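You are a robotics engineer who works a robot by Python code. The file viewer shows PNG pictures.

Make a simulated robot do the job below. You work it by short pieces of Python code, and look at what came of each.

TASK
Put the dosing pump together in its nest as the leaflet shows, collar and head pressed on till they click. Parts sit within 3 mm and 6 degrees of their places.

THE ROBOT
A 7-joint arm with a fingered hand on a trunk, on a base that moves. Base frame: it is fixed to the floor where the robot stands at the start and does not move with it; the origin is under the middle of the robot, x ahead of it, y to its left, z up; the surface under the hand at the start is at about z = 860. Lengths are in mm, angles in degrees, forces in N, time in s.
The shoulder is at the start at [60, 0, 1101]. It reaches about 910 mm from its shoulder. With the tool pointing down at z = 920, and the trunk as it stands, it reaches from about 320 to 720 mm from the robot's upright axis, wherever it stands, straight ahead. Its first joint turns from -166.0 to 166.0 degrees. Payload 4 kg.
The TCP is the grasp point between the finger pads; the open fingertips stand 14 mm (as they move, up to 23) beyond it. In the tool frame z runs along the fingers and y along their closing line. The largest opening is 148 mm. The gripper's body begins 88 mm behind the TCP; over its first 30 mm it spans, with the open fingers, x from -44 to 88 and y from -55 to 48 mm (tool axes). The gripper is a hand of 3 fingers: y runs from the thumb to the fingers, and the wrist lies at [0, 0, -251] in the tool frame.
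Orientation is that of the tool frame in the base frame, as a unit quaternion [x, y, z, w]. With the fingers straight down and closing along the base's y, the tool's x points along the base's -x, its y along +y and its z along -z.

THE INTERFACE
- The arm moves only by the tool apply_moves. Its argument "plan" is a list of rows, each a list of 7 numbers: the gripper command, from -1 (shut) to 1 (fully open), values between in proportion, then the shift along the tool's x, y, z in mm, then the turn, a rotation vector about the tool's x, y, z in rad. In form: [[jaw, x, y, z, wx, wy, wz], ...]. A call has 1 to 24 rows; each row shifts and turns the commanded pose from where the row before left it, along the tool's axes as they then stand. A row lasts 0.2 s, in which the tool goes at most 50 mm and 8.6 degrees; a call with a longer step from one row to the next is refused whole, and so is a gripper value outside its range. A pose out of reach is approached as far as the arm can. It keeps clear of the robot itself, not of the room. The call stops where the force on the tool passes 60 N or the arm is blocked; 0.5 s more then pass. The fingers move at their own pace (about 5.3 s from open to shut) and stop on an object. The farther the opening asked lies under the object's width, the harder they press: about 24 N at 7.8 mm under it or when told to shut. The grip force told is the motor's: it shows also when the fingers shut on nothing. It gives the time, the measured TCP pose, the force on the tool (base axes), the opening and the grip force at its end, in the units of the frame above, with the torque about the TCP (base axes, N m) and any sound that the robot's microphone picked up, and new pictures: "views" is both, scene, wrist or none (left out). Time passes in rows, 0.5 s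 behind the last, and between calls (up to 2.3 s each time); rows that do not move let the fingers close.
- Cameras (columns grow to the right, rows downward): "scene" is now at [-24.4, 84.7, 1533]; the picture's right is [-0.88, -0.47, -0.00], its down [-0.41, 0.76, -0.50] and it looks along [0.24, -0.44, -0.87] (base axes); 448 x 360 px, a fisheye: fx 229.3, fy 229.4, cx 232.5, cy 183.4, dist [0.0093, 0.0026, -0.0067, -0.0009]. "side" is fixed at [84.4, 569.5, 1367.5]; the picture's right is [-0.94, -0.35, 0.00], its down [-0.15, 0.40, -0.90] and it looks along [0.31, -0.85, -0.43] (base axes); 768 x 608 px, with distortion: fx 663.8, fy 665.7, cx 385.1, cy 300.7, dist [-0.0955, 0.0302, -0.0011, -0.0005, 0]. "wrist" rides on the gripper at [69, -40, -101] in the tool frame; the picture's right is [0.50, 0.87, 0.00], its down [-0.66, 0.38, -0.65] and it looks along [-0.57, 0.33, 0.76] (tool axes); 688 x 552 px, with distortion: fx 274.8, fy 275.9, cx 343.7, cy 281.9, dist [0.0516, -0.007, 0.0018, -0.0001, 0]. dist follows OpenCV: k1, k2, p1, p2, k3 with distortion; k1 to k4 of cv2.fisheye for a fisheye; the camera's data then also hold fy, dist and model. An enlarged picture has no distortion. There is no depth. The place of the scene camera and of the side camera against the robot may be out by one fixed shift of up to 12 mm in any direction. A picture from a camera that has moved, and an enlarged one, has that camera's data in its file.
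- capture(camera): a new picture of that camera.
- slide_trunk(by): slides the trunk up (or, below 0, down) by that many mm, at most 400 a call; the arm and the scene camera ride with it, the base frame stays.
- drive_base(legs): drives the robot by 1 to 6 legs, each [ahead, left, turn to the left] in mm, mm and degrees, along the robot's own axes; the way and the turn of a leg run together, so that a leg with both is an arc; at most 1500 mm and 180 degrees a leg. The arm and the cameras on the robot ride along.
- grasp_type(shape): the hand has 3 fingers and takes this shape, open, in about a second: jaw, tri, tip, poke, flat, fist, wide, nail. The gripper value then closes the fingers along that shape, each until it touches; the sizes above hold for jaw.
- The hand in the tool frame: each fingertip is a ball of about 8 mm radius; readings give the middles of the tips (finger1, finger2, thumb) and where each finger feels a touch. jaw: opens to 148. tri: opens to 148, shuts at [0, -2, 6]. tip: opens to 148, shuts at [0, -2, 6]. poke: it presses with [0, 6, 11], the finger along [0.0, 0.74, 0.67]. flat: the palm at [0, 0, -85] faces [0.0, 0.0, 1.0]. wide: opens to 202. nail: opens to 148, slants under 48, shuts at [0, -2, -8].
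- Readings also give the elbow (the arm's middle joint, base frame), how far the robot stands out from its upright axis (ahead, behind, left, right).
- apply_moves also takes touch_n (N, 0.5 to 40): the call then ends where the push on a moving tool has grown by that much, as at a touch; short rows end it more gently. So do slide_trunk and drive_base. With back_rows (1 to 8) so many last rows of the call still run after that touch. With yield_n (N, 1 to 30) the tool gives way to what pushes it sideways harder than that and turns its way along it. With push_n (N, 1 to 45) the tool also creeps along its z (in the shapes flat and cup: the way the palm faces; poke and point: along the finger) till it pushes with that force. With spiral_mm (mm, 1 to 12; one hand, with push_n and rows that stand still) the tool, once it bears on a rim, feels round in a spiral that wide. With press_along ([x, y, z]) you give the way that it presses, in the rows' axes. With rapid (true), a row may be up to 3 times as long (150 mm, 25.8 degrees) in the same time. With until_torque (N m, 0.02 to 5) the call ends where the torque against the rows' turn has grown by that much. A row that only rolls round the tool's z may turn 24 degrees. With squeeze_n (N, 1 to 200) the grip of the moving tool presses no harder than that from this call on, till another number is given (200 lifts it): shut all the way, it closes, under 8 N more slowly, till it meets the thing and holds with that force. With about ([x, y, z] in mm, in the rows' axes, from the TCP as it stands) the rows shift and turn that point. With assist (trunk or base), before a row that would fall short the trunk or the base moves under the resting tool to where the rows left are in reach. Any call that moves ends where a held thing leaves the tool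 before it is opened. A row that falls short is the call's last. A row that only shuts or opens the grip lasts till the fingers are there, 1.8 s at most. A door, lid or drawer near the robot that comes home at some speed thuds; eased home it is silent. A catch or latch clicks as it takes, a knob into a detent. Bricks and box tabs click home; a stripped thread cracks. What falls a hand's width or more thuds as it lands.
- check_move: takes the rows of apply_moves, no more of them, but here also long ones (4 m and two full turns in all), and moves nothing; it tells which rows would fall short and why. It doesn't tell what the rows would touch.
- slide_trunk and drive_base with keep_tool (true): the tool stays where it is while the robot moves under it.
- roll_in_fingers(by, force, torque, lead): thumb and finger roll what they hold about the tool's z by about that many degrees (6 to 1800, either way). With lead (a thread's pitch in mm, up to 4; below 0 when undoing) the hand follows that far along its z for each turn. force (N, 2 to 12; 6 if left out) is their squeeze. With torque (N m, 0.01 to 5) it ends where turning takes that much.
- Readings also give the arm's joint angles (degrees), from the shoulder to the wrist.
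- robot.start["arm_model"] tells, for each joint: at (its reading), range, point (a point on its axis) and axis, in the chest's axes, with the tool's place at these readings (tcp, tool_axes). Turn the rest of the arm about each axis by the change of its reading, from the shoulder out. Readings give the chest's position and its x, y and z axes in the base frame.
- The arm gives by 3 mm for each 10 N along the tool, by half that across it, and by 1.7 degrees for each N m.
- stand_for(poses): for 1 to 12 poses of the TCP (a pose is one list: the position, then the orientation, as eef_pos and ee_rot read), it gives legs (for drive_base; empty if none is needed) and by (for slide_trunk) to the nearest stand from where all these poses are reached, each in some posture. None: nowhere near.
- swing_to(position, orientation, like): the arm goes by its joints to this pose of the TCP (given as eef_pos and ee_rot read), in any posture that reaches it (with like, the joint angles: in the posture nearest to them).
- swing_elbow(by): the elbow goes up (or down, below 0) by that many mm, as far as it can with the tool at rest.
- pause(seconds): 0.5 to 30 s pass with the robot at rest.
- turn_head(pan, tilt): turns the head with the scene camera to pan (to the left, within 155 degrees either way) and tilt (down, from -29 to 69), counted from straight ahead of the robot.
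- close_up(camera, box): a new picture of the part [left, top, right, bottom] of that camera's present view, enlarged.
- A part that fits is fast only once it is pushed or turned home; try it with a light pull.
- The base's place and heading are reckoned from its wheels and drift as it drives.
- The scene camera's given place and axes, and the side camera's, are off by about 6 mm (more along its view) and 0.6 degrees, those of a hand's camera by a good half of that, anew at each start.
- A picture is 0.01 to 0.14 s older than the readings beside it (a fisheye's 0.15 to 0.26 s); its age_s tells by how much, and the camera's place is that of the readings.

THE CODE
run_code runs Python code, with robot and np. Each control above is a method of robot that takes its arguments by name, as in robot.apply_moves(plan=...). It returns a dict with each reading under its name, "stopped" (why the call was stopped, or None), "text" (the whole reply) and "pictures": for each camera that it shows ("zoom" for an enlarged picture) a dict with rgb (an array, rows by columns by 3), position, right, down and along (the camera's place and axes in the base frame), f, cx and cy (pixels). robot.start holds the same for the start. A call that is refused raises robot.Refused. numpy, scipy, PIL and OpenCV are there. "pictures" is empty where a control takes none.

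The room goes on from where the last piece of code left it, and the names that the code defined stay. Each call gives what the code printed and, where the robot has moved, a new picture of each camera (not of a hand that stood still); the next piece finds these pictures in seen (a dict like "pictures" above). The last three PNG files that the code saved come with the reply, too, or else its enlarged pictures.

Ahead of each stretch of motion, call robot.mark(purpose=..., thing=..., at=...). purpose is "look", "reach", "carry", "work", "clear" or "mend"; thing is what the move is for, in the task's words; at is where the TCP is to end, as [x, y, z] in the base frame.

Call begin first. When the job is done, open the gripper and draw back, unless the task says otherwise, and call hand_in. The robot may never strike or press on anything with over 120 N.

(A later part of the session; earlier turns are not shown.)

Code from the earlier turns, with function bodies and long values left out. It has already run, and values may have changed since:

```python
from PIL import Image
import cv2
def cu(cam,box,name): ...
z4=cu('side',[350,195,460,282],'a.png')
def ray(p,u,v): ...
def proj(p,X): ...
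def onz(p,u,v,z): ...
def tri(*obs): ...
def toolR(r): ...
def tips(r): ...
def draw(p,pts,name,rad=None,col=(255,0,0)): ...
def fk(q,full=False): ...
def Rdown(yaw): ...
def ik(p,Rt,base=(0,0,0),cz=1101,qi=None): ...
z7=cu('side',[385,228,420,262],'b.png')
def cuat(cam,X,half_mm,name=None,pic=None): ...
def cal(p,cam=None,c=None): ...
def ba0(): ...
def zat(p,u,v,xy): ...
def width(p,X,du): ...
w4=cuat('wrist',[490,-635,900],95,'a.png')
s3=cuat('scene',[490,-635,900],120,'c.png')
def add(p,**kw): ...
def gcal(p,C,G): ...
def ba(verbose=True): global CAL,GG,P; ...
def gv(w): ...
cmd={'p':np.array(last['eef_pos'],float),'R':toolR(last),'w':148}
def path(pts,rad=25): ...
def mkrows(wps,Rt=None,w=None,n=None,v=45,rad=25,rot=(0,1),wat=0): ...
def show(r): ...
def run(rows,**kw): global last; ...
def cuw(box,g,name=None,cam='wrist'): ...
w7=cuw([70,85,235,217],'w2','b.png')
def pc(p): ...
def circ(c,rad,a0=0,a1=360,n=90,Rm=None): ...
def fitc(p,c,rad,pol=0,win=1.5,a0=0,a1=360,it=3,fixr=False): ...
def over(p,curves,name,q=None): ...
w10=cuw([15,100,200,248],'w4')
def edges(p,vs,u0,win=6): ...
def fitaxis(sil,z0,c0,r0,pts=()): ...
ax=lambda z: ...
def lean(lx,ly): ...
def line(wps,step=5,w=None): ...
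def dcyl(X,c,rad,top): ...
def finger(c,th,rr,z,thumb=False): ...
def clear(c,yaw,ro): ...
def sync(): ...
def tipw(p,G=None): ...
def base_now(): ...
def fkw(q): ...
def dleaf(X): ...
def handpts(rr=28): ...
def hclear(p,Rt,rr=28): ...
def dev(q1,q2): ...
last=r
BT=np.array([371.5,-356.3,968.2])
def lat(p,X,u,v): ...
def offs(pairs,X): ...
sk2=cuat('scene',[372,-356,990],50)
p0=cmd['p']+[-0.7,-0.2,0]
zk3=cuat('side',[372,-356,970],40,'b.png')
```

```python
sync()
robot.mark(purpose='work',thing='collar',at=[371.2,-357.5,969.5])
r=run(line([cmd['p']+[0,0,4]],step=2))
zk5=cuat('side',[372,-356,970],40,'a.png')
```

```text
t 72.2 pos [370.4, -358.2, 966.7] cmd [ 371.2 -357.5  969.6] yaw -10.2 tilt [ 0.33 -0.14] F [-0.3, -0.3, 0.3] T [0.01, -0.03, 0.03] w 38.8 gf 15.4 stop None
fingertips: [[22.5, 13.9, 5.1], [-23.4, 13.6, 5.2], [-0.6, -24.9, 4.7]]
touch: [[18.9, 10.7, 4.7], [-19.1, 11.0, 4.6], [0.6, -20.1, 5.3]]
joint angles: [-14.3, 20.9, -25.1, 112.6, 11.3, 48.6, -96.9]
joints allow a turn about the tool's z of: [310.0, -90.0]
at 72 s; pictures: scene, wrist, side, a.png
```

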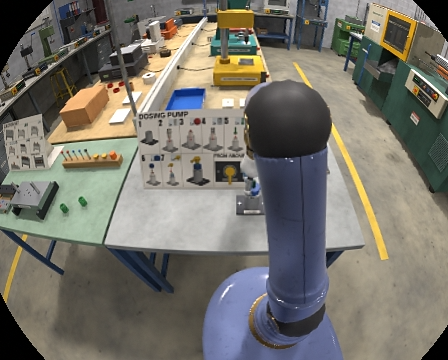

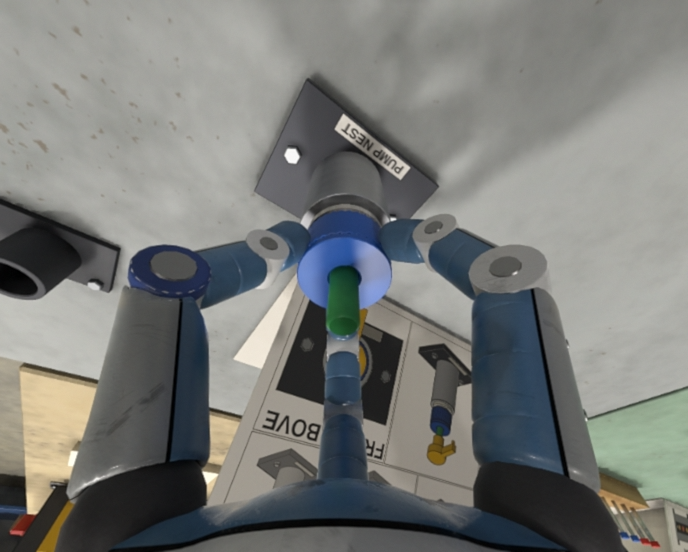

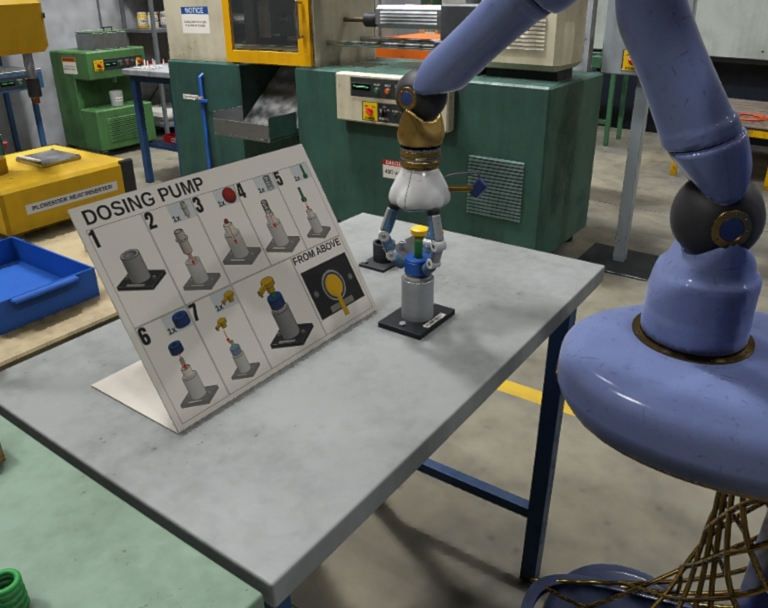

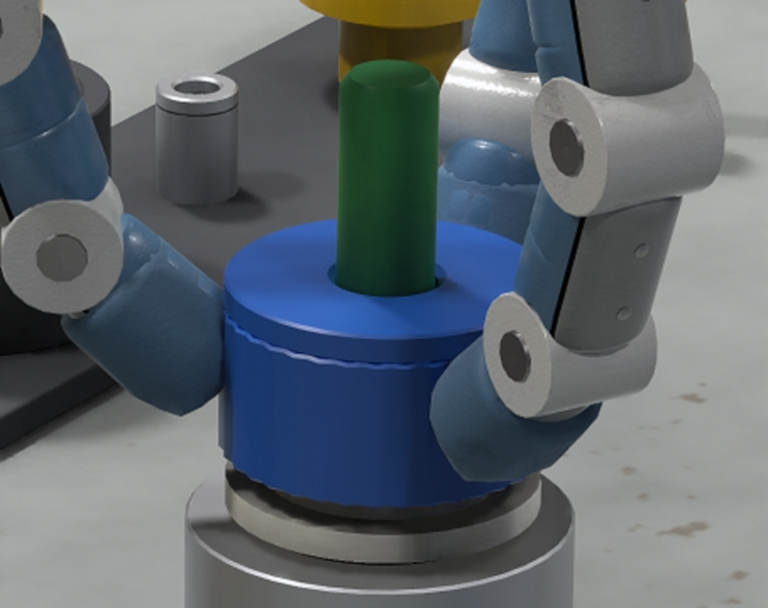

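```python
sync()
robot.mark(purpose='clear',thing='collar',at=[371,-357,1030])
r=run([[-1,*map(float,cmd['R'].T@[0.3,0,-2.0]),0,0,0],[-1,0,0,0.2,0,0,0],[gv(58),0,0,0,0,0,0]])
zk6=cuat('side',[372,-356,970],40)
tv=P['tcL']-P['tcR'];tv/=np.linalg.norm(tv);print('tray dir',np.degrees(np.arctan2(tv[1],tv[0])))
for a,b in (('c1','c2'),('boltL','boltR')):
    v=P[a]-P[b];print('nest dir',np.degrees(np.arctan2(v[1],v[0])))
HC=P['post']-65*tv;print(HC)
print('rim top',zat(pc(z7),640,62,HC),'rim bottom',zat(pc(z7),640,128,HC),'base',zat(pc(z7),639,238,HC))
zr=zat(pc(z7),640,62,HC)[2]
for p in (w7,w10): print(fitc(p,[HC[0],HC[1],zr],19,win=2,a0=-110,a1=10),fitc(p,[HC[0],HC[1],zr],19,win=2,a0=-110,a1=160))
print('nozzle',tri((pc(z4),637,292),(pc(w7),200,95),(pc(w10),196,99)))
print('tip',tri((pc(z4),651,246),(pc(w7),115,84),(pc(w10),92,92),(pc(s3),362,289),(pc(w4),147,44)))
```

```text
t 73.8 pos [372.5, -358.3, 965.1] cmd [ 370.7 -358.2  964.5] yaw -10.2 tilt [ 0.33 -0.14] F [0.6, -0.1, 0.0] T [-0.02, 0.03, 0.01] w 58.2 gf 0.0 stop None
fingertips: [[32.2, 19.0, 6.7], [-30.9, 18.1, 5.6], [0.1, -36.2, 6.0]]
joint angles: [-14.1, 21.3, -24.9, 112.4, 11.5, 48.4, -97.1]
joints allow a turn about the tool's z of: [310.0, -90.0]
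tray dir 75.1902673833194
nest dir 75.14069596427674
nest dir 75.08149152799808
[ 477.06 -700.18  885.78]
rim top [ 477.07 -700.18  893.6 ] rim bottom [ 476.92 -700.22  883.79] base [ 476.8  -700.26  867.32]
(array([ 476.97, -700.61,  893.6 ]), np.float64(19.161261759104864), 0.05129740131227578, array([373.89, 404.57])) (array([ 477.06, -700.7 ,  893.6 ]), np.float64(19.06283503169007), 0.04720313506838991, array([373.79, 405.16]))
(array([ 477.1, -700.9,  893.6]), np.float64(19.09615231917441), 0.047316988892522005, array([399.78, 417.17])) (array([ 477.05, -700.87,  893.6 ]), np.float64(19.115852590821678), 0.039841419874584005, array([399.7 , 416.91]))
nozzle (array([ 430.05, -704.08,  880.49]), array([0.29, 0.27, 0.26]))
tip (array([ 426.05, -704.69,  894.83]), array([0.63, 0.07, 0.32, 0.97, 0.5 ]))
at 74 s; pictures: scene, wrist, side, 228_zoom.png
```

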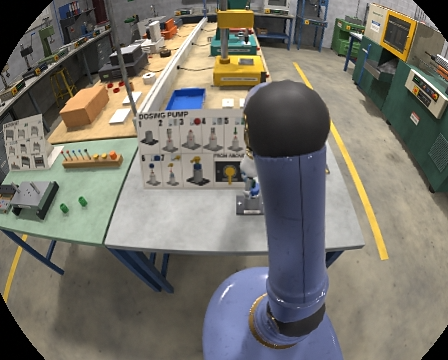

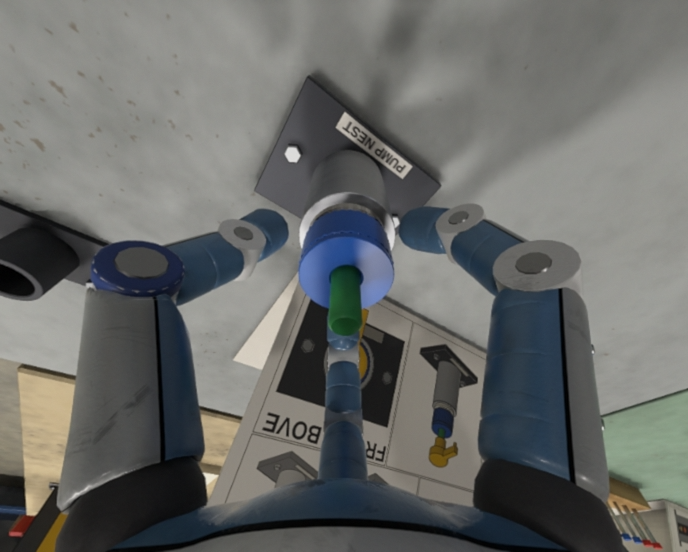

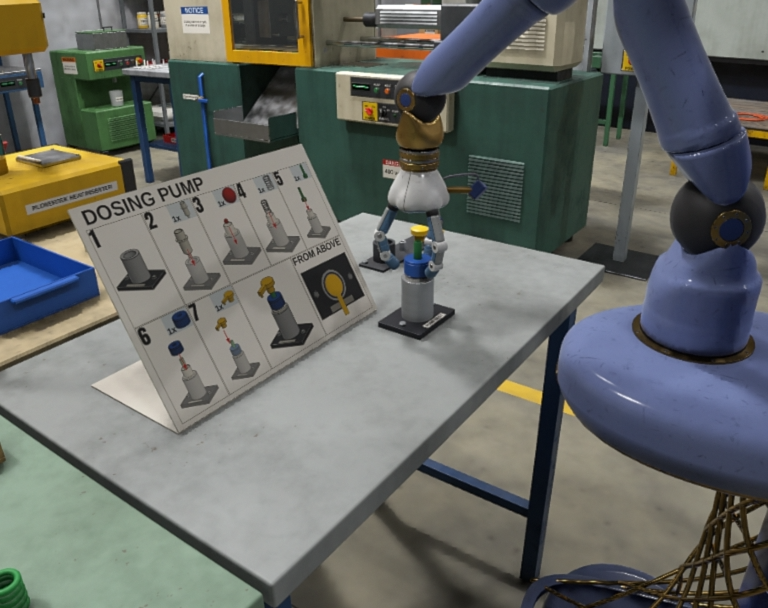

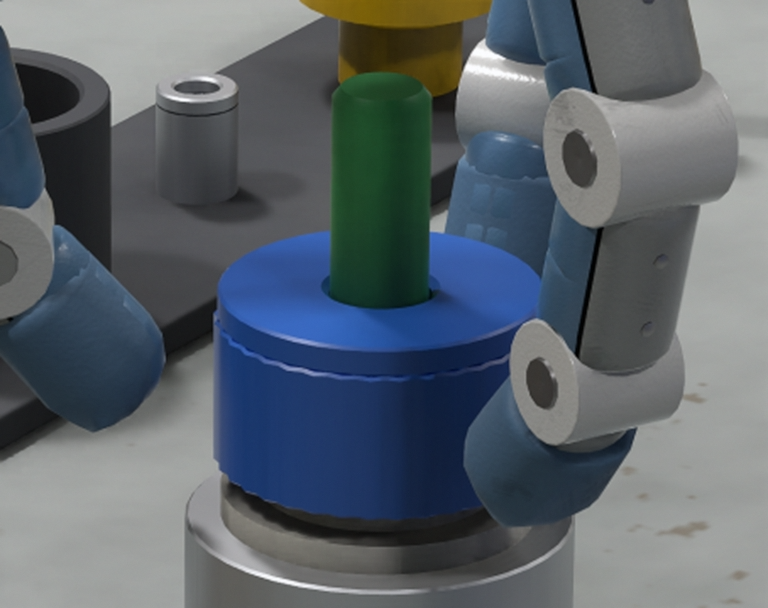

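```python
sync();cmd['p']=np.array([371.3,-357.8,965.5]);cmd['R']=lean(-.25,.15)@Rdown(-10)
HC=np.array([477,-700.7,893.6])
rows=mkrows([[371.3,-357.8,1050],[HC[0]-5,HC[1]+12,975],[HC[0],HC[1],920]],Rdown(-26),w=56,rad=[28,50])
ck=robot.check_move(plan=rows)['text'];print(len(rows),ck)
robot.mark(purpose='reach',thing='head',at=[HC[0],HC[1],895])
if ck.startswith('every'):
    r=run(rows)
    wl1=cuw([245,110,445,330],'w30','a.png')
    zl1=cuat('side',HC+[0,0,5],50,'b.png')
    zl2=cuat('side',[372,-356,975],45,'c.png')
    keep=dict(cmd)
```

```text
15 every row is in reach
fingertips at the last pose, as now bent (base frame): [[457.0, -669.0, 916.0], [513.0, -698.0, 916.0], [461.0, -733.0, 916.0]]
t 77.3 pos [475.8, -700.9, 920.6] cmd [ 477.  -700.7  920. ] yaw -26.1 tilt [-0.11  0.03] F [1.1, 0.1, 0.2] T [-0.01, 0.02, -0.02] w 56.4 gf 0.0 stop None
fingertips: [[31.1, 17.3, 6.4], [-31.7, 17.9, 5.4], [0.5, -34.6, 6.1]]
joint angles: [30.6, 68.7, -24.2, 33.6, 22.7, 80.5, -108.0]
joints allow a turn about the tool's z of: [290.0, -70.0]
at 77 s; pictures: scene, wrist, side, a.png, b.png, c.png
```

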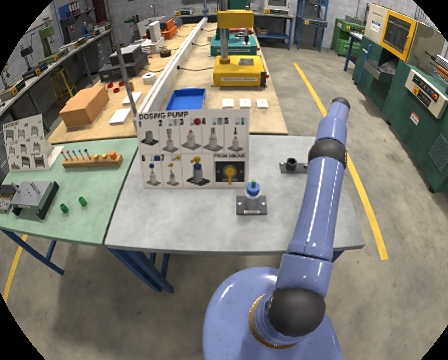

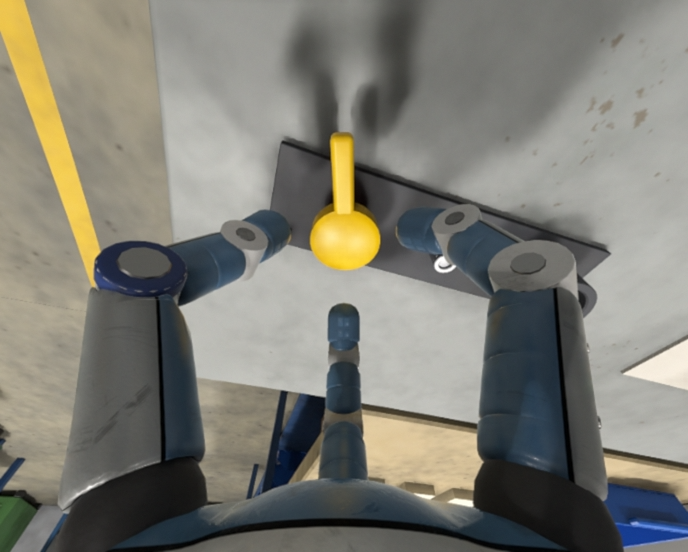

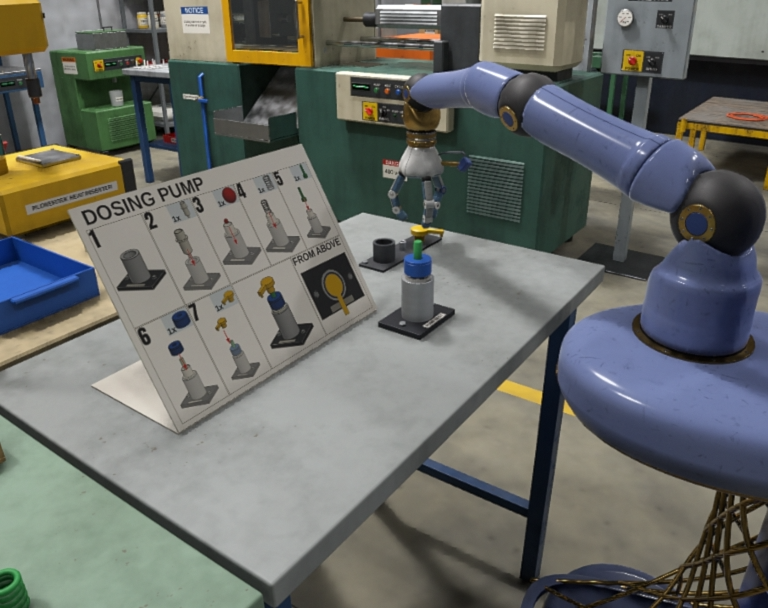

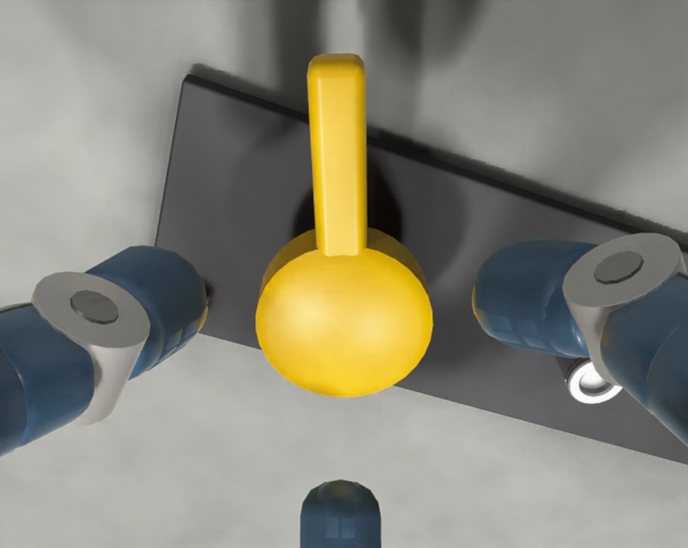

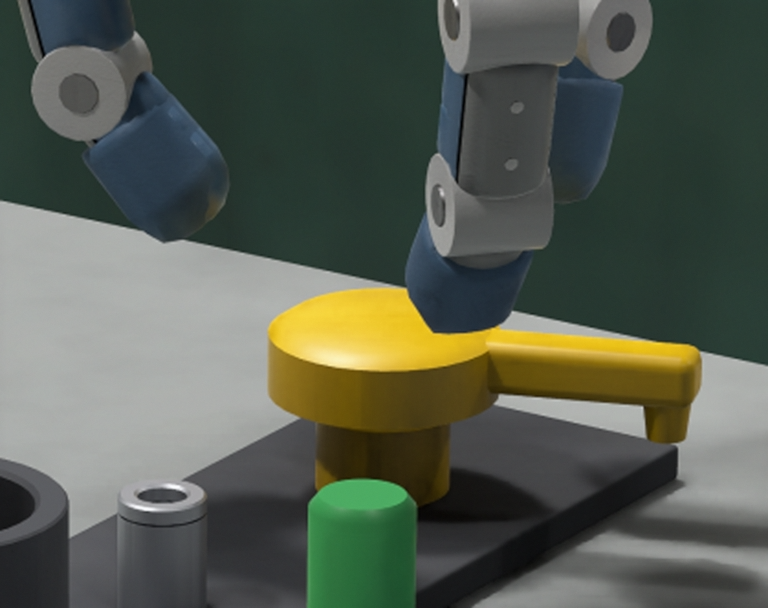

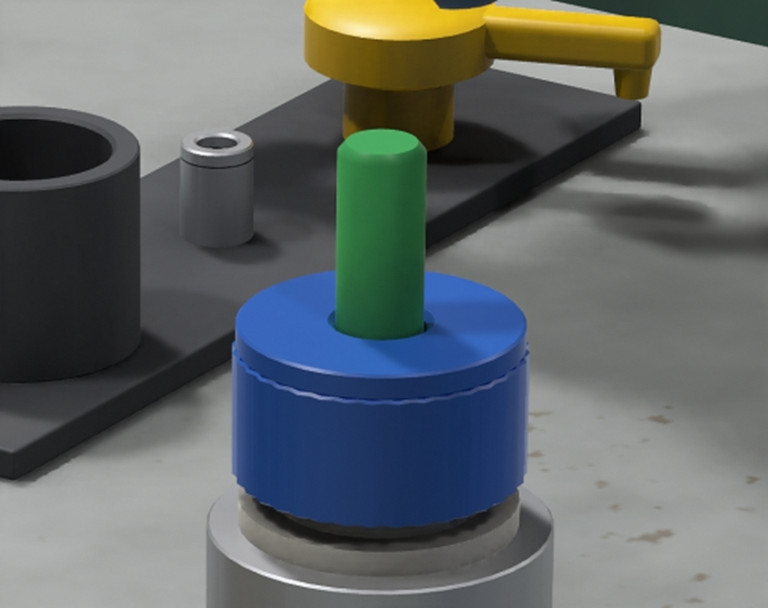

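```python
f=fitc(wl1,HC,19.1,win=2.5,a0=-80,a1=90);print(f)
add(wl1,head=f[3],tcR=(183,82),post=(595,380));add(w7,head=(373.8,405));add(w10,head=(399.7,417));add(zl1,head=(383.5,335))
ba(False);T_=tipw(wl1);print('tcp',T_([0,0,0]),'head',P['head'],GG['w30'],P['tcR'])
tp=np.array([T_(t) for t in last['fingertips']]);draw(pc(zl1),tp,'a.png',8)
a=onz(pc(wl1),336,75,894.8);b=onz(pc(wl1),341.5,240,894.8);print(np.degrees(np.arctan2(*(a-b)[1::-1]))%360,np.degrees(np.arctan2(*(a-P['head'])[1::-1]))%360)
```

```text
(array([ 476.85, -699.11,  893.6 ]), np.float64(19.269087205346164), 0.057022349041950804, array([344.27, 326.19]))
  resid c1 wrist w0 [-0.42  3.15]
  resid c2 wrist w0 [-2.85  1.27]
  resid c3 side None [-0.08 -2.38]
  resid tcL scene s1 [2.37 0.24]
rms 0.6631837760903971
tcp [ 475.92 -701.55  920.8 ] head [ 476.62 -699.88  894.38] [ 0.11 -0.61  0.2  -0.   -0.   -0.02] [ 436.52 -735.59  866.99]
185.3297953720211 185.196672650788
at 77 s; pictures: a.png
```

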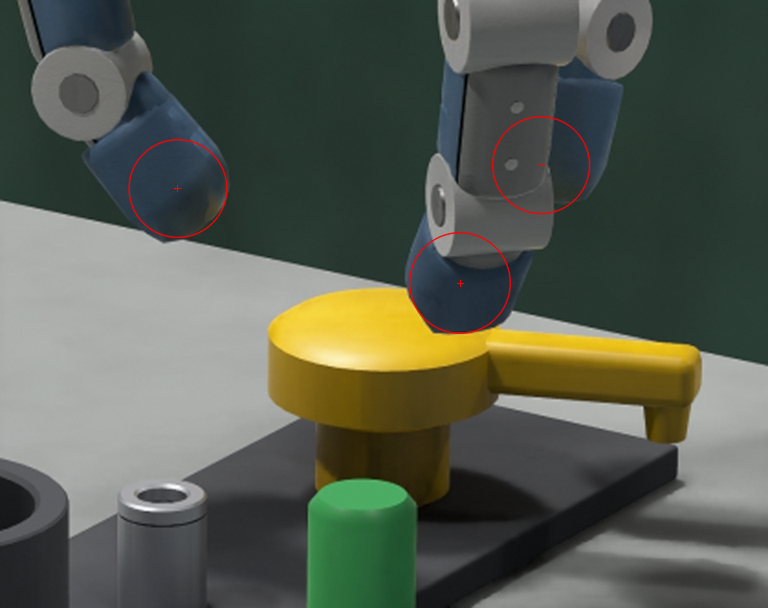

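```python
cmd.update(keep);p0=cmd['p']+[0.6,0.8,0]
r=run(mkrows([p0-[0,0,9],p0-[0,0,25.5]],n=4,rad=5,w=48)+[[-1,0,0,0,0,0,0]],squeeze_n=14)
wl2=cuw([245,110,445,330],'w31','a.png')
zl3=cuat('side',HC+[0,0,5],50,'b.png')
```

```text
t 79.5 pos [477.6, -696.9, 895.1] cmd [ 477.6 -699.9  894.5] yaw -26.1 tilt [-0.11  0.03] F [-0.9, -1.3, -0.7] T [0.01, -0.02, -0.02] w 34.3 gf 9.9 stop None
fingertips: [[19.8, 11.4, 5.5], [-20.6, 12.7, 5.1], [1.8, -24.7, 6.1]]
touch: [[15.5, 9.0, 4.8], [-17.0, 8.7, 4.7], [0.3, -18.8, 5.8]]
joint angles: [29.9, 69.6, -23.7, 36.4, 22.7, 77.0, -108.2]
joints allow a turn about the tool's z of: [290.0, -70.0]
at 80 s; pictures: scene, wrist, side, a.png, b.png
```

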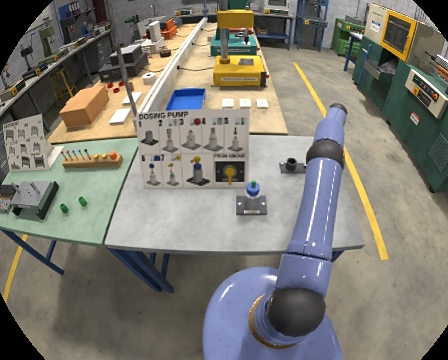

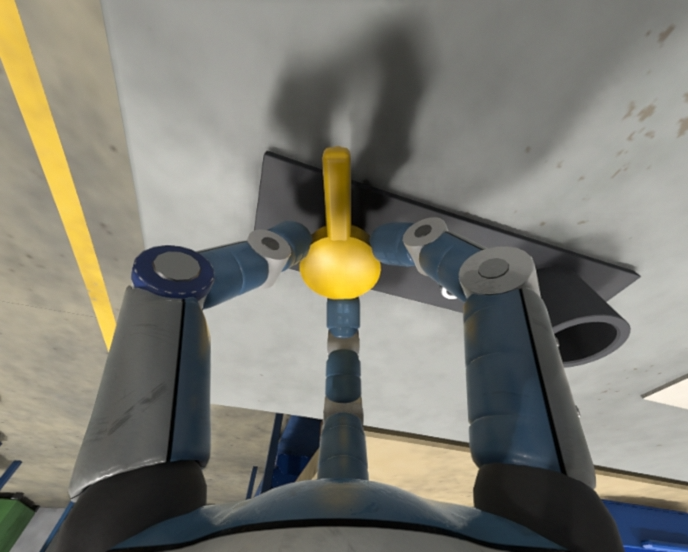

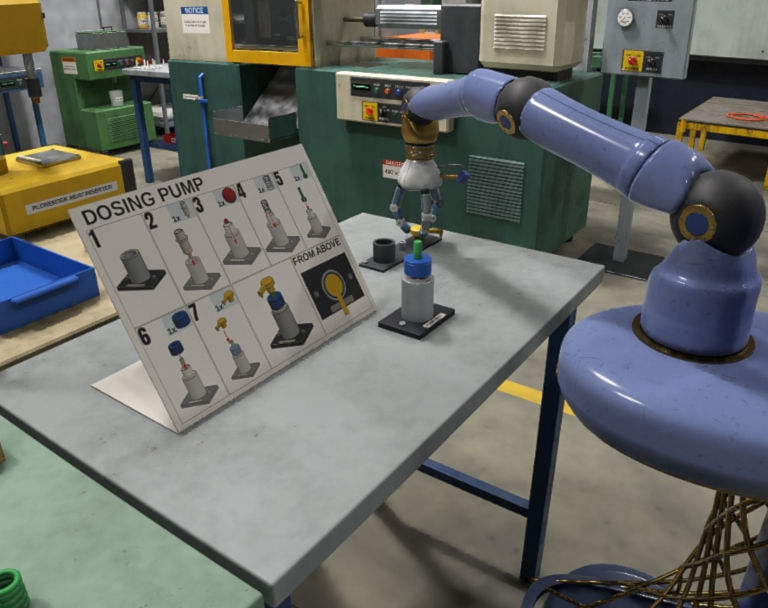

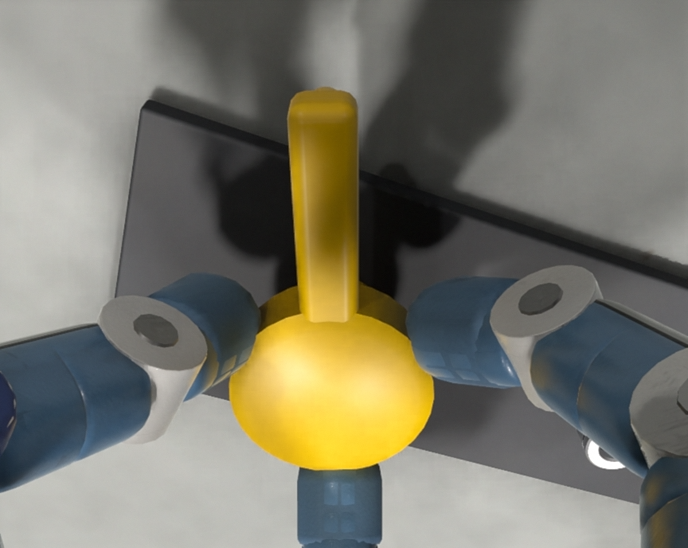

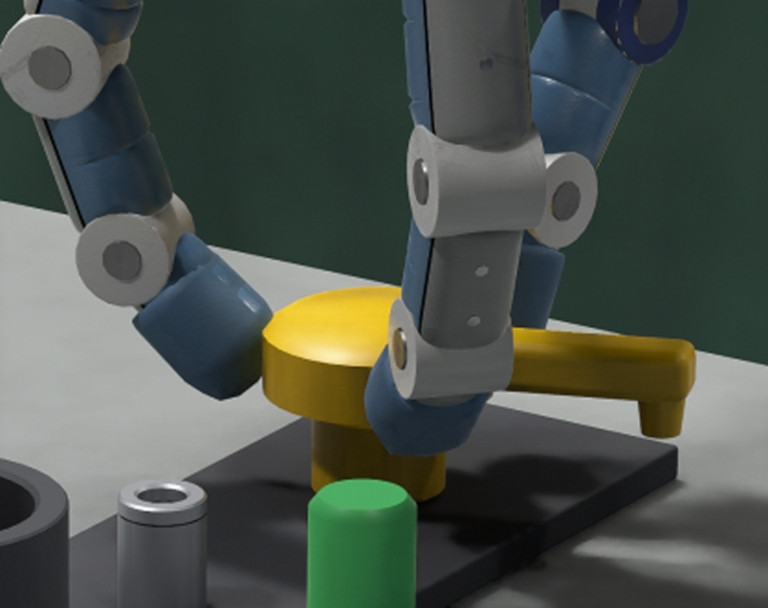

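```python
rows=mkrows([cmd['p']+[0,0,55],[385,-410,1056],[371.3,-355.2,1056],[371.3,-355.2,1034.5]],Rdown(-46.1),rad=[32,40,18],rot=(.08,.9))
ck=robot.check_move(plan=rows)['text'];print(len(rows),ck)
robot.mark(purpose='carry',thing='head',at=[371.5,-355.2,1020])
if ck.startswith('every'):
    r=run(rows)
    wm1=cuw([235,85,455,315],'w32','a.png')
    zm1=cuat('side',[368,-356,1005],45,'b.png')
    sm1=cuat('scene',[365,-356,990],60);sm1['g']='s1'
    Image.fromarray(cv2.resize(sm1['rgb'],None,fx=2,fy=2,interpolation=cv2.INTER_CUBIC)).save('c.png')
```

```text
14 every row is in reach
fingertips at the last pose, as now bent (base frame): [[367.0, -332.0, 1031.0], [397.0, -361.0, 1031.0], [355.0, -372.0, 1030.0]]
t 82.6 pos [373.9, -355.5, 1038.3] cmd [ 371.3 -355.2 1034.5] yaw -46.5 tilt [-0.05 -0.11] F [0.1, 0.2, 0.0] T [-0.04, -0.01, 0.01] w 35.0 gf 14.1 stop None
fingertips: [[19.8, 11.4, 5.5], [-21.5, 11.8, 5.3], [0.0, -24.7, 5.1]]
touch: [[15.5, 9.0, 4.9], [-16.1, 9.1, 5.3], [-0.2, -18.8, 5.5]]
joint angles: [-22.4, 16.3, -34.1, 106.2, 10.3, 60.7, -59.7]
joints allow a turn about the tool's z of: [280.0, -120.0]
at 83 s; pictures: scene, wrist, side, a.png, b.png, c.png
```

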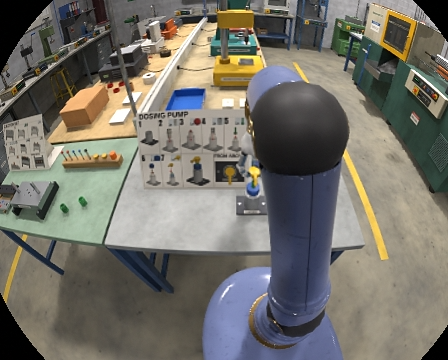

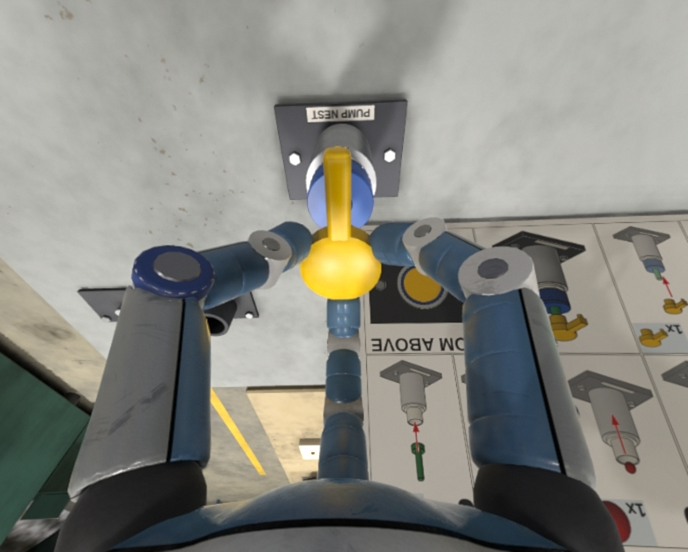

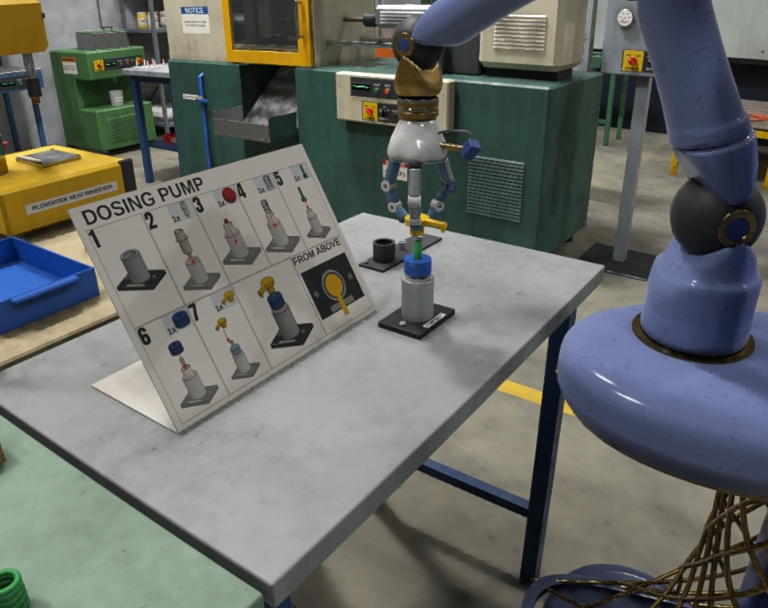

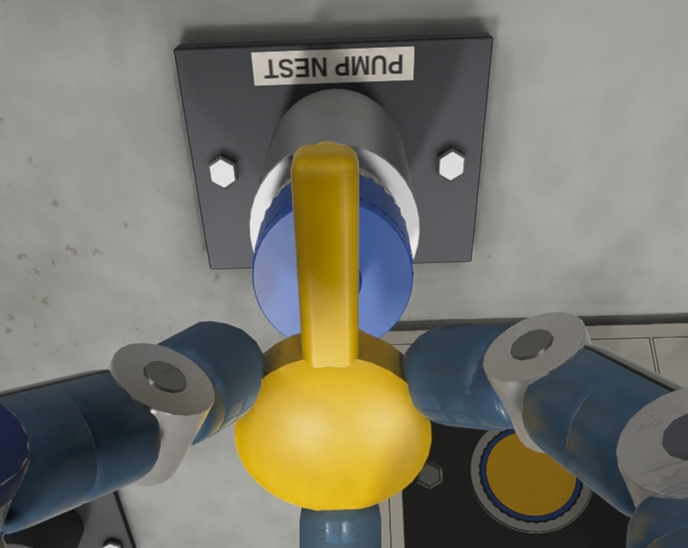

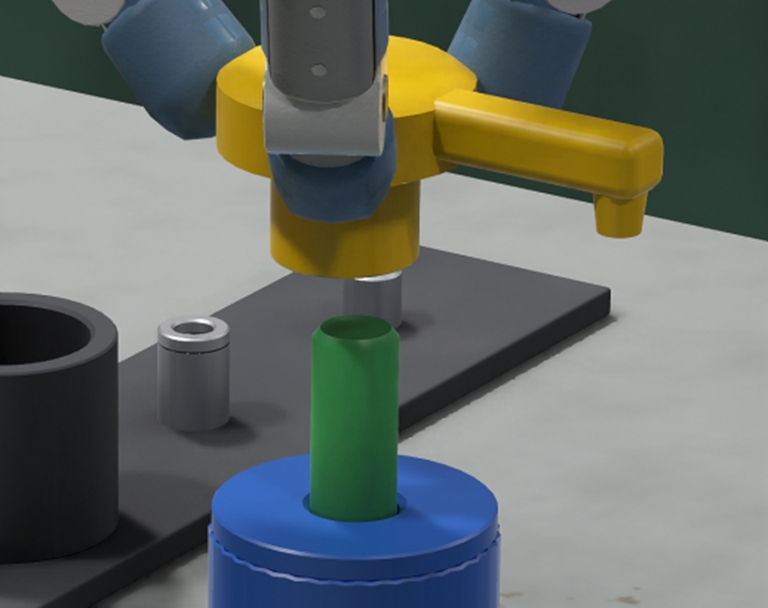

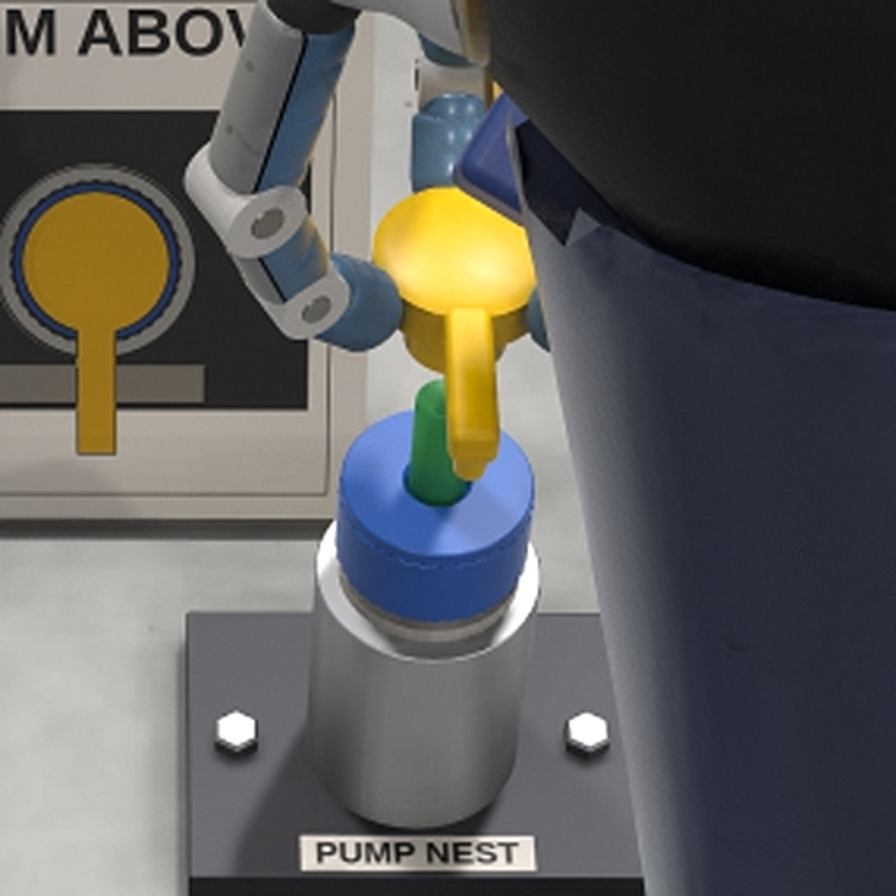

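```python
add(wm1,boltL=(452,166.5),boltR=(222,174),c1=(493,37),c2=(174,51),c3=(471,261))
ba(False)
BT=np.array([*P['nest'][:2],968])
e=offs([(zm1,(345,250),(356,327)),(wm1,(333.3,437),(333,277)),(sm1,(456/2,334/2),(444/2,400/2))],BT);print(e)
e=offs([(zm1,(345,250),(356,327)),(wm1,(333.3,437),(333,277))],BT);print(e)
zt=zat(pc(zm1),348,85,BT)[2];print(zt)
a=onz(pc(wm1),325,165,zt+1);b=onz(pc(wm1),330.5,350,zt+1);sp=np.degrees(np.arctan2(*(a-b)[1::-1]))%360
v=onz(pc(wm1),493,37,871.5)-onz(pc(wm1),174,51,871.5);print('spout',sp,'wanted',np.degrees(np.arctan2(v[1],v[0]))+90)
```

```text
resid c1 wrist w0 [-0.38  3.09]
  resid c2 wrist w0 [-2.93  1.3 ]
  resid c3 side None [-0.02 -2.43]
  resid tcL scene s1 [2.35 0.23]
rms 0.6604870389973934
side [-0.95 -0.3 ] -1.81 z 1012.8 1000.7
wrist [-0.31 -0.95] -0.78 z 1039.9 969.6
scene [-0.38 -0.92] 1.12 z 1020.7 999.2
[ 2.09 -0.93]
side [-0.95 -0.3 ] -1.81 z 1012.8 1000.7
wrist [-0.31 -0.95] -0.78 z 1039.9 969.6
[1.83 0.21]
1038.3671006957134
spout 164.17099787092803 wanted 165.3977084197041
at 83 s; pictures: none, as the robot has not moved
```

```python
p0=cmd['p']+[-2.05,0.5,0]
r=run(mkrows([p0-[0,0,9.5]],Rdown(-45.1),n=3))
wm2=cuw([235,85,455,315],'w33','a.png')
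zm2=cuat('side',[368,-356,1000],40,'b.png')
sm2=cuat('scene',[368,-356,995],45);sm2['g']='s1'
Image.fromarray(cv2.resize(sm2['rgb'],None,fx=2,fy=2,interpolation=cv2.INTER_CUBIC)).save('c.png')
```

```text
t 83.5 pos [372.7, -354.2, 1027.4] cmd [ 369.25 -354.7  1025.  ] yaw -45.6 tilt [ 0.06 -0.15] F [-0.2, -0.1, -0.5] T [0.02, 0.02, -0.01] w 35.0 gf 14.3 stop None
fingertips: [[19.8, 11.4, 5.5], [-21.5, 11.8, 5.3], [0.0, -24.7, 5.1]]
touch: [[15.3, 9.8, 5.4], [-17.1, 9.5, 5.0], [-0.5, -19.1, 5.2]]
joint angles: [-22.1, 16.7, -33.7, 107.7, 10.7, 58.8, -60.8]
joints allow a turn about the tool's z of: [280.0, -120.0]
at 84 s; pictures: scene, wrist, side, a.png, b.png, c.png
```

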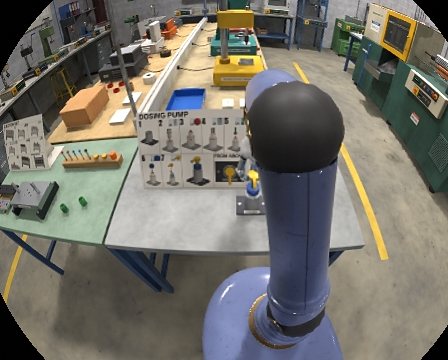

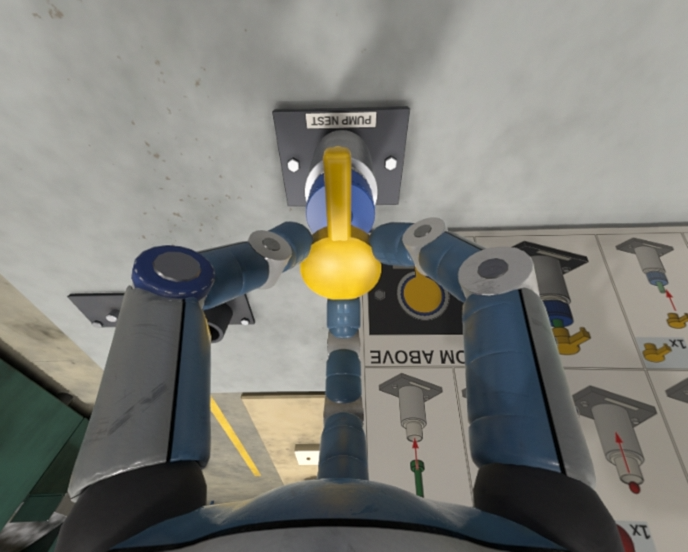

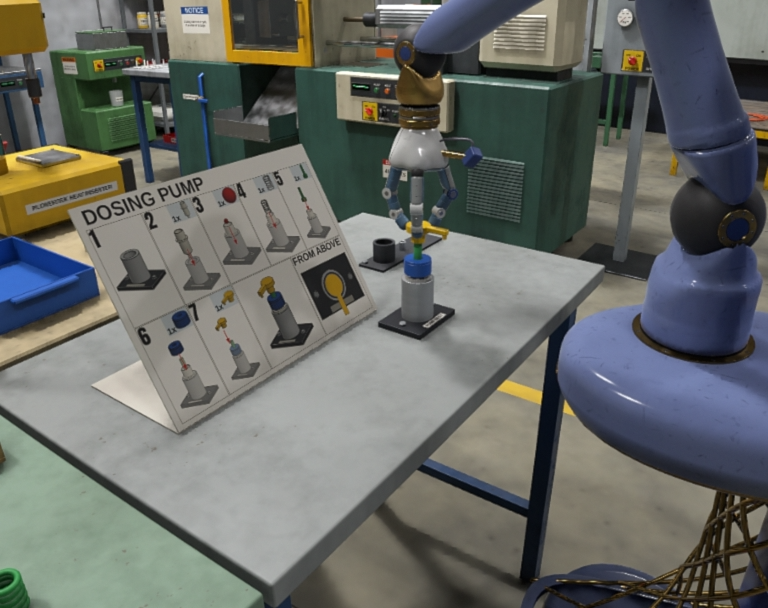

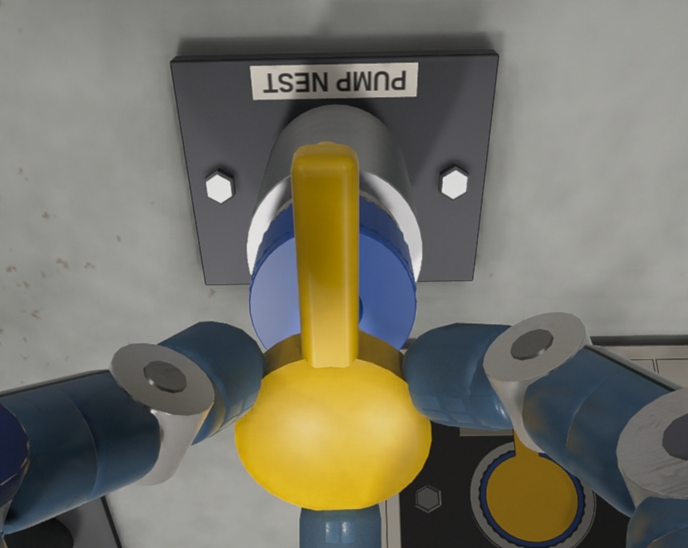

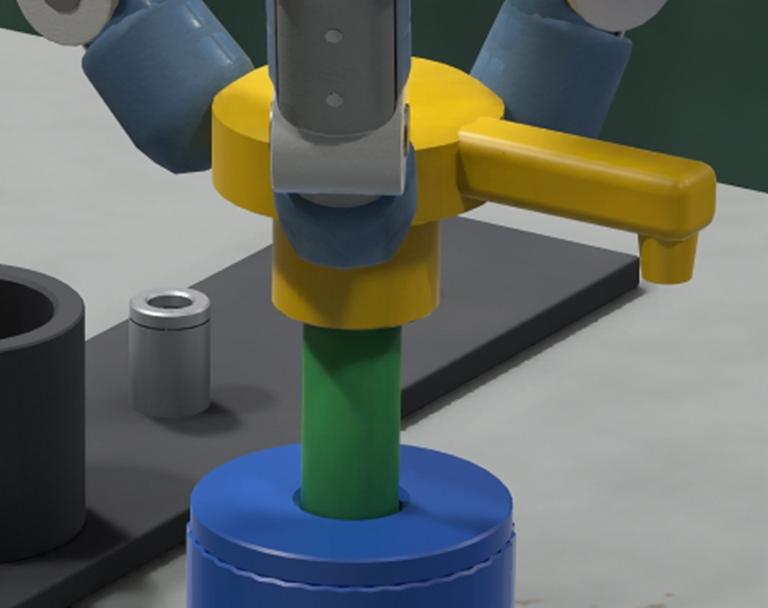

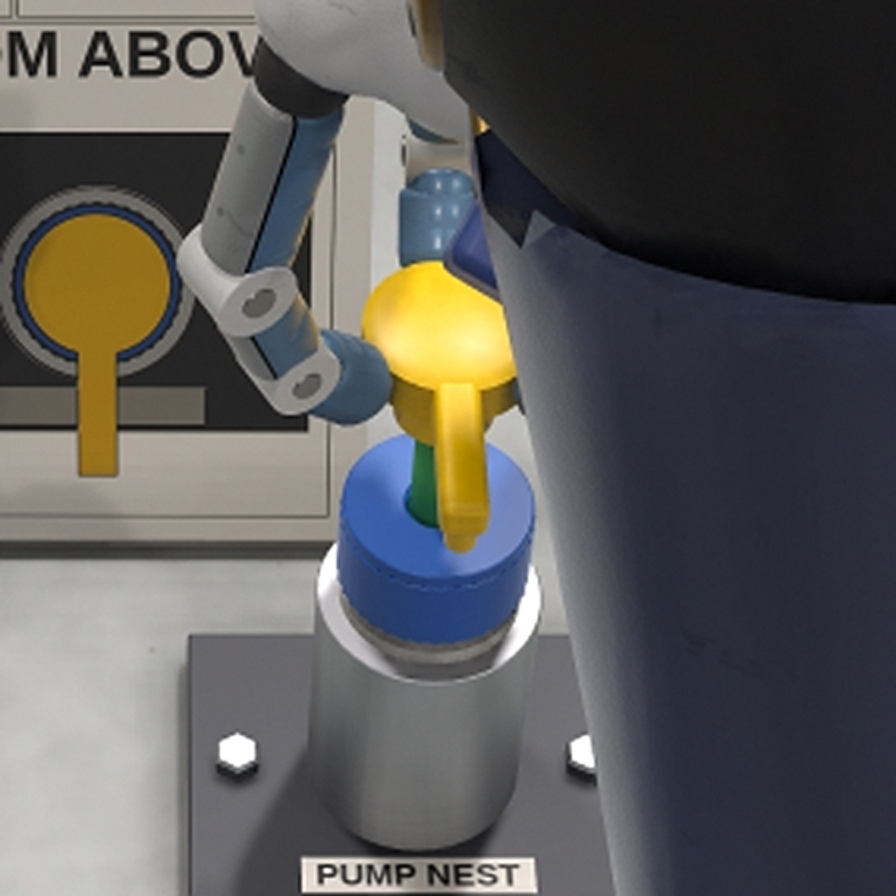

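```python
robot.mark(purpose='work',thing='head',at=[372,-355,1003])
p0=cmd['p']+[0.25,0,0]
r=run(line([p0-[0,0,2],p0-[0,0,28]],step=4),touch_n=9)
zm3=cuat('side',[368,-356,990],40,'a.png')
wm3=cuw([235,85,455,315],'w34','b.png')
```

```text
t 85.2 pos [372.5, -354.6, 1016.2] cmd [ 372.5 -354.6 1016.2] yaw -45.6 tilt [ 0.06 -0.15] F [0.2, 0.9, -0.4] T [0.0, -0.01, 0.04] w 34.8 gf 13.9 stop stopped in row 6: the force on the tool changed by as much as was asked; the commanded pose now lies on the row's line, as far along as the tool got
fingertips: [[18.3, 11.0, 4.6], [-21.5, 11.8, 5.3], [0.2, -25.6, 4.8]]
touch: [[15.2, 8.5, 4.7], [-18.0, 9.4, 5.1], [0.6, -20.4, 5.4]]
joint angles: [-21.4, 17.7, -33.1, 108.5, 11.3, 57.1, -61.4]
joints allow a turn about the tool's z of: [280.0, -120.0]
stopped in row 6: the force on the tool changed by as much as was asked; the commanded pose now lies on the row's line, as far along as the tool got
at 85 s; pictures: scene, wrist, side, a.png, b.png
```

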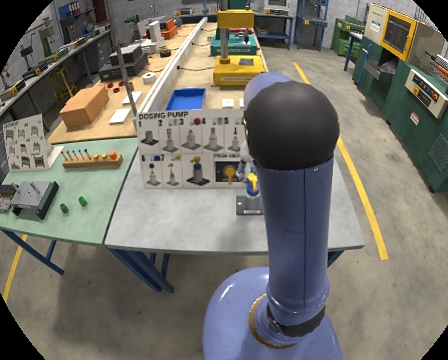

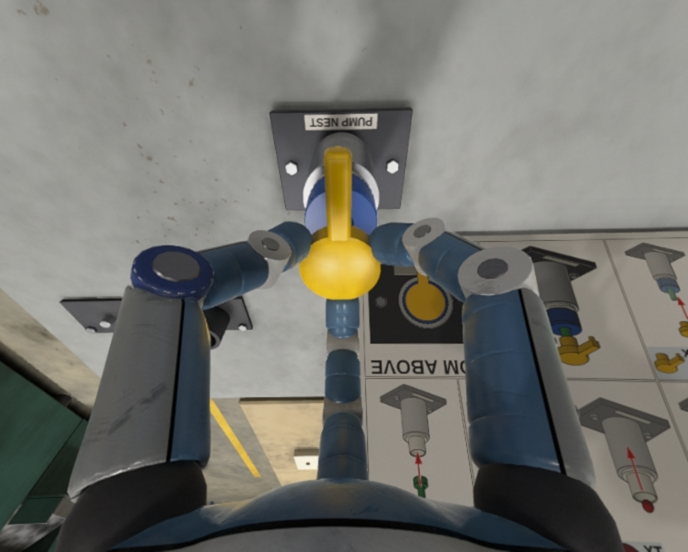

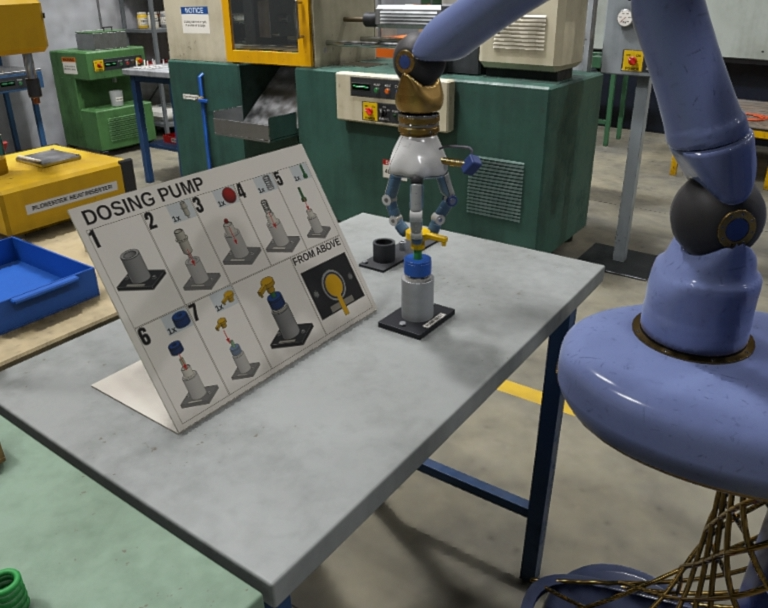

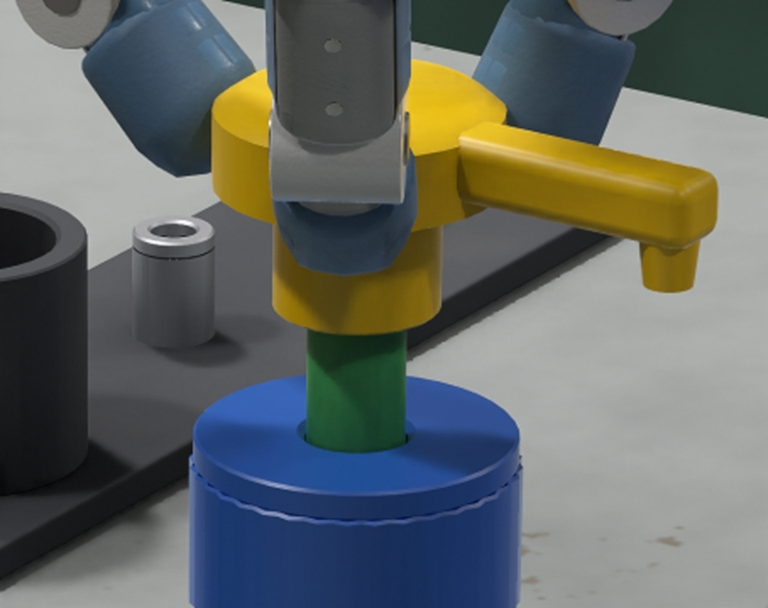

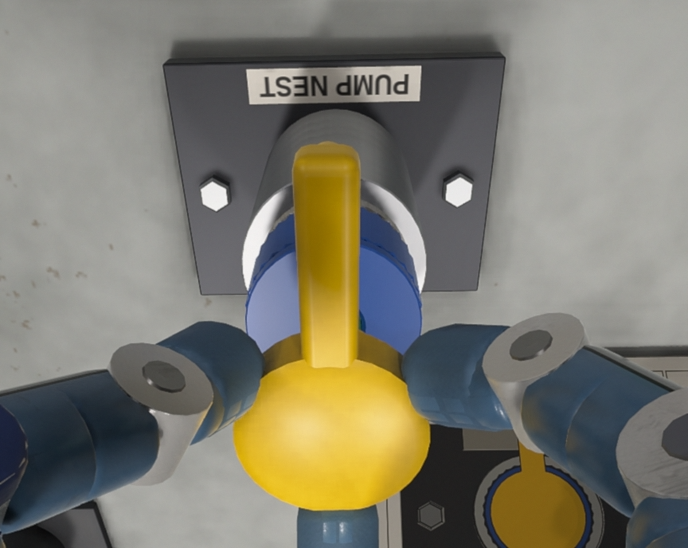

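```python
sync()
r=run(line([cmd['p']-[0,0,13]],step=2.2),touch_n=17,squeeze_n=18)
zm4=cuat('side',[368,-356,990],40,'a.png')
wm4=cuw([235,85,455,315],'w35','b.png')
```

```text
t 87.1 pos [372.3, -354.1, 1012.2] cmd [ 372.3 -354.1 1012.2] yaw -45.6 tilt [ 0.06 -0.15] F [0.1, 0.0, 5.4] T [-0.03, -0.03, 0.01] w 35.3 gf 17.6 stop stopped in row 6: the force on the tool changed by as much as was asked; the commanded pose now lies on the row's line, as far along as the tool got
fingertips: [[18.3, 11.0, 4.6], [-21.5, 11.8, 5.3], [0.1, -23.7, 4.1]]
touch: [[15.1, 9.0, 5.5], [-16.9, 8.2, 4.9], [0.7, -19.1, 5.1]]
joint angles: [-21.2, 17.9, -32.7, 109.2, 11.5, 56.2, -61.4]
joints allow a turn about the tool's z of: [280.0, -120.0]
heard: snap
stopped in row 6: the force on the tool changed by as much as was asked; the commanded pose now lies on the row's line, as far along as the tool got
at 87 s; pictures: scene, wrist, side, a.png, b.png
```

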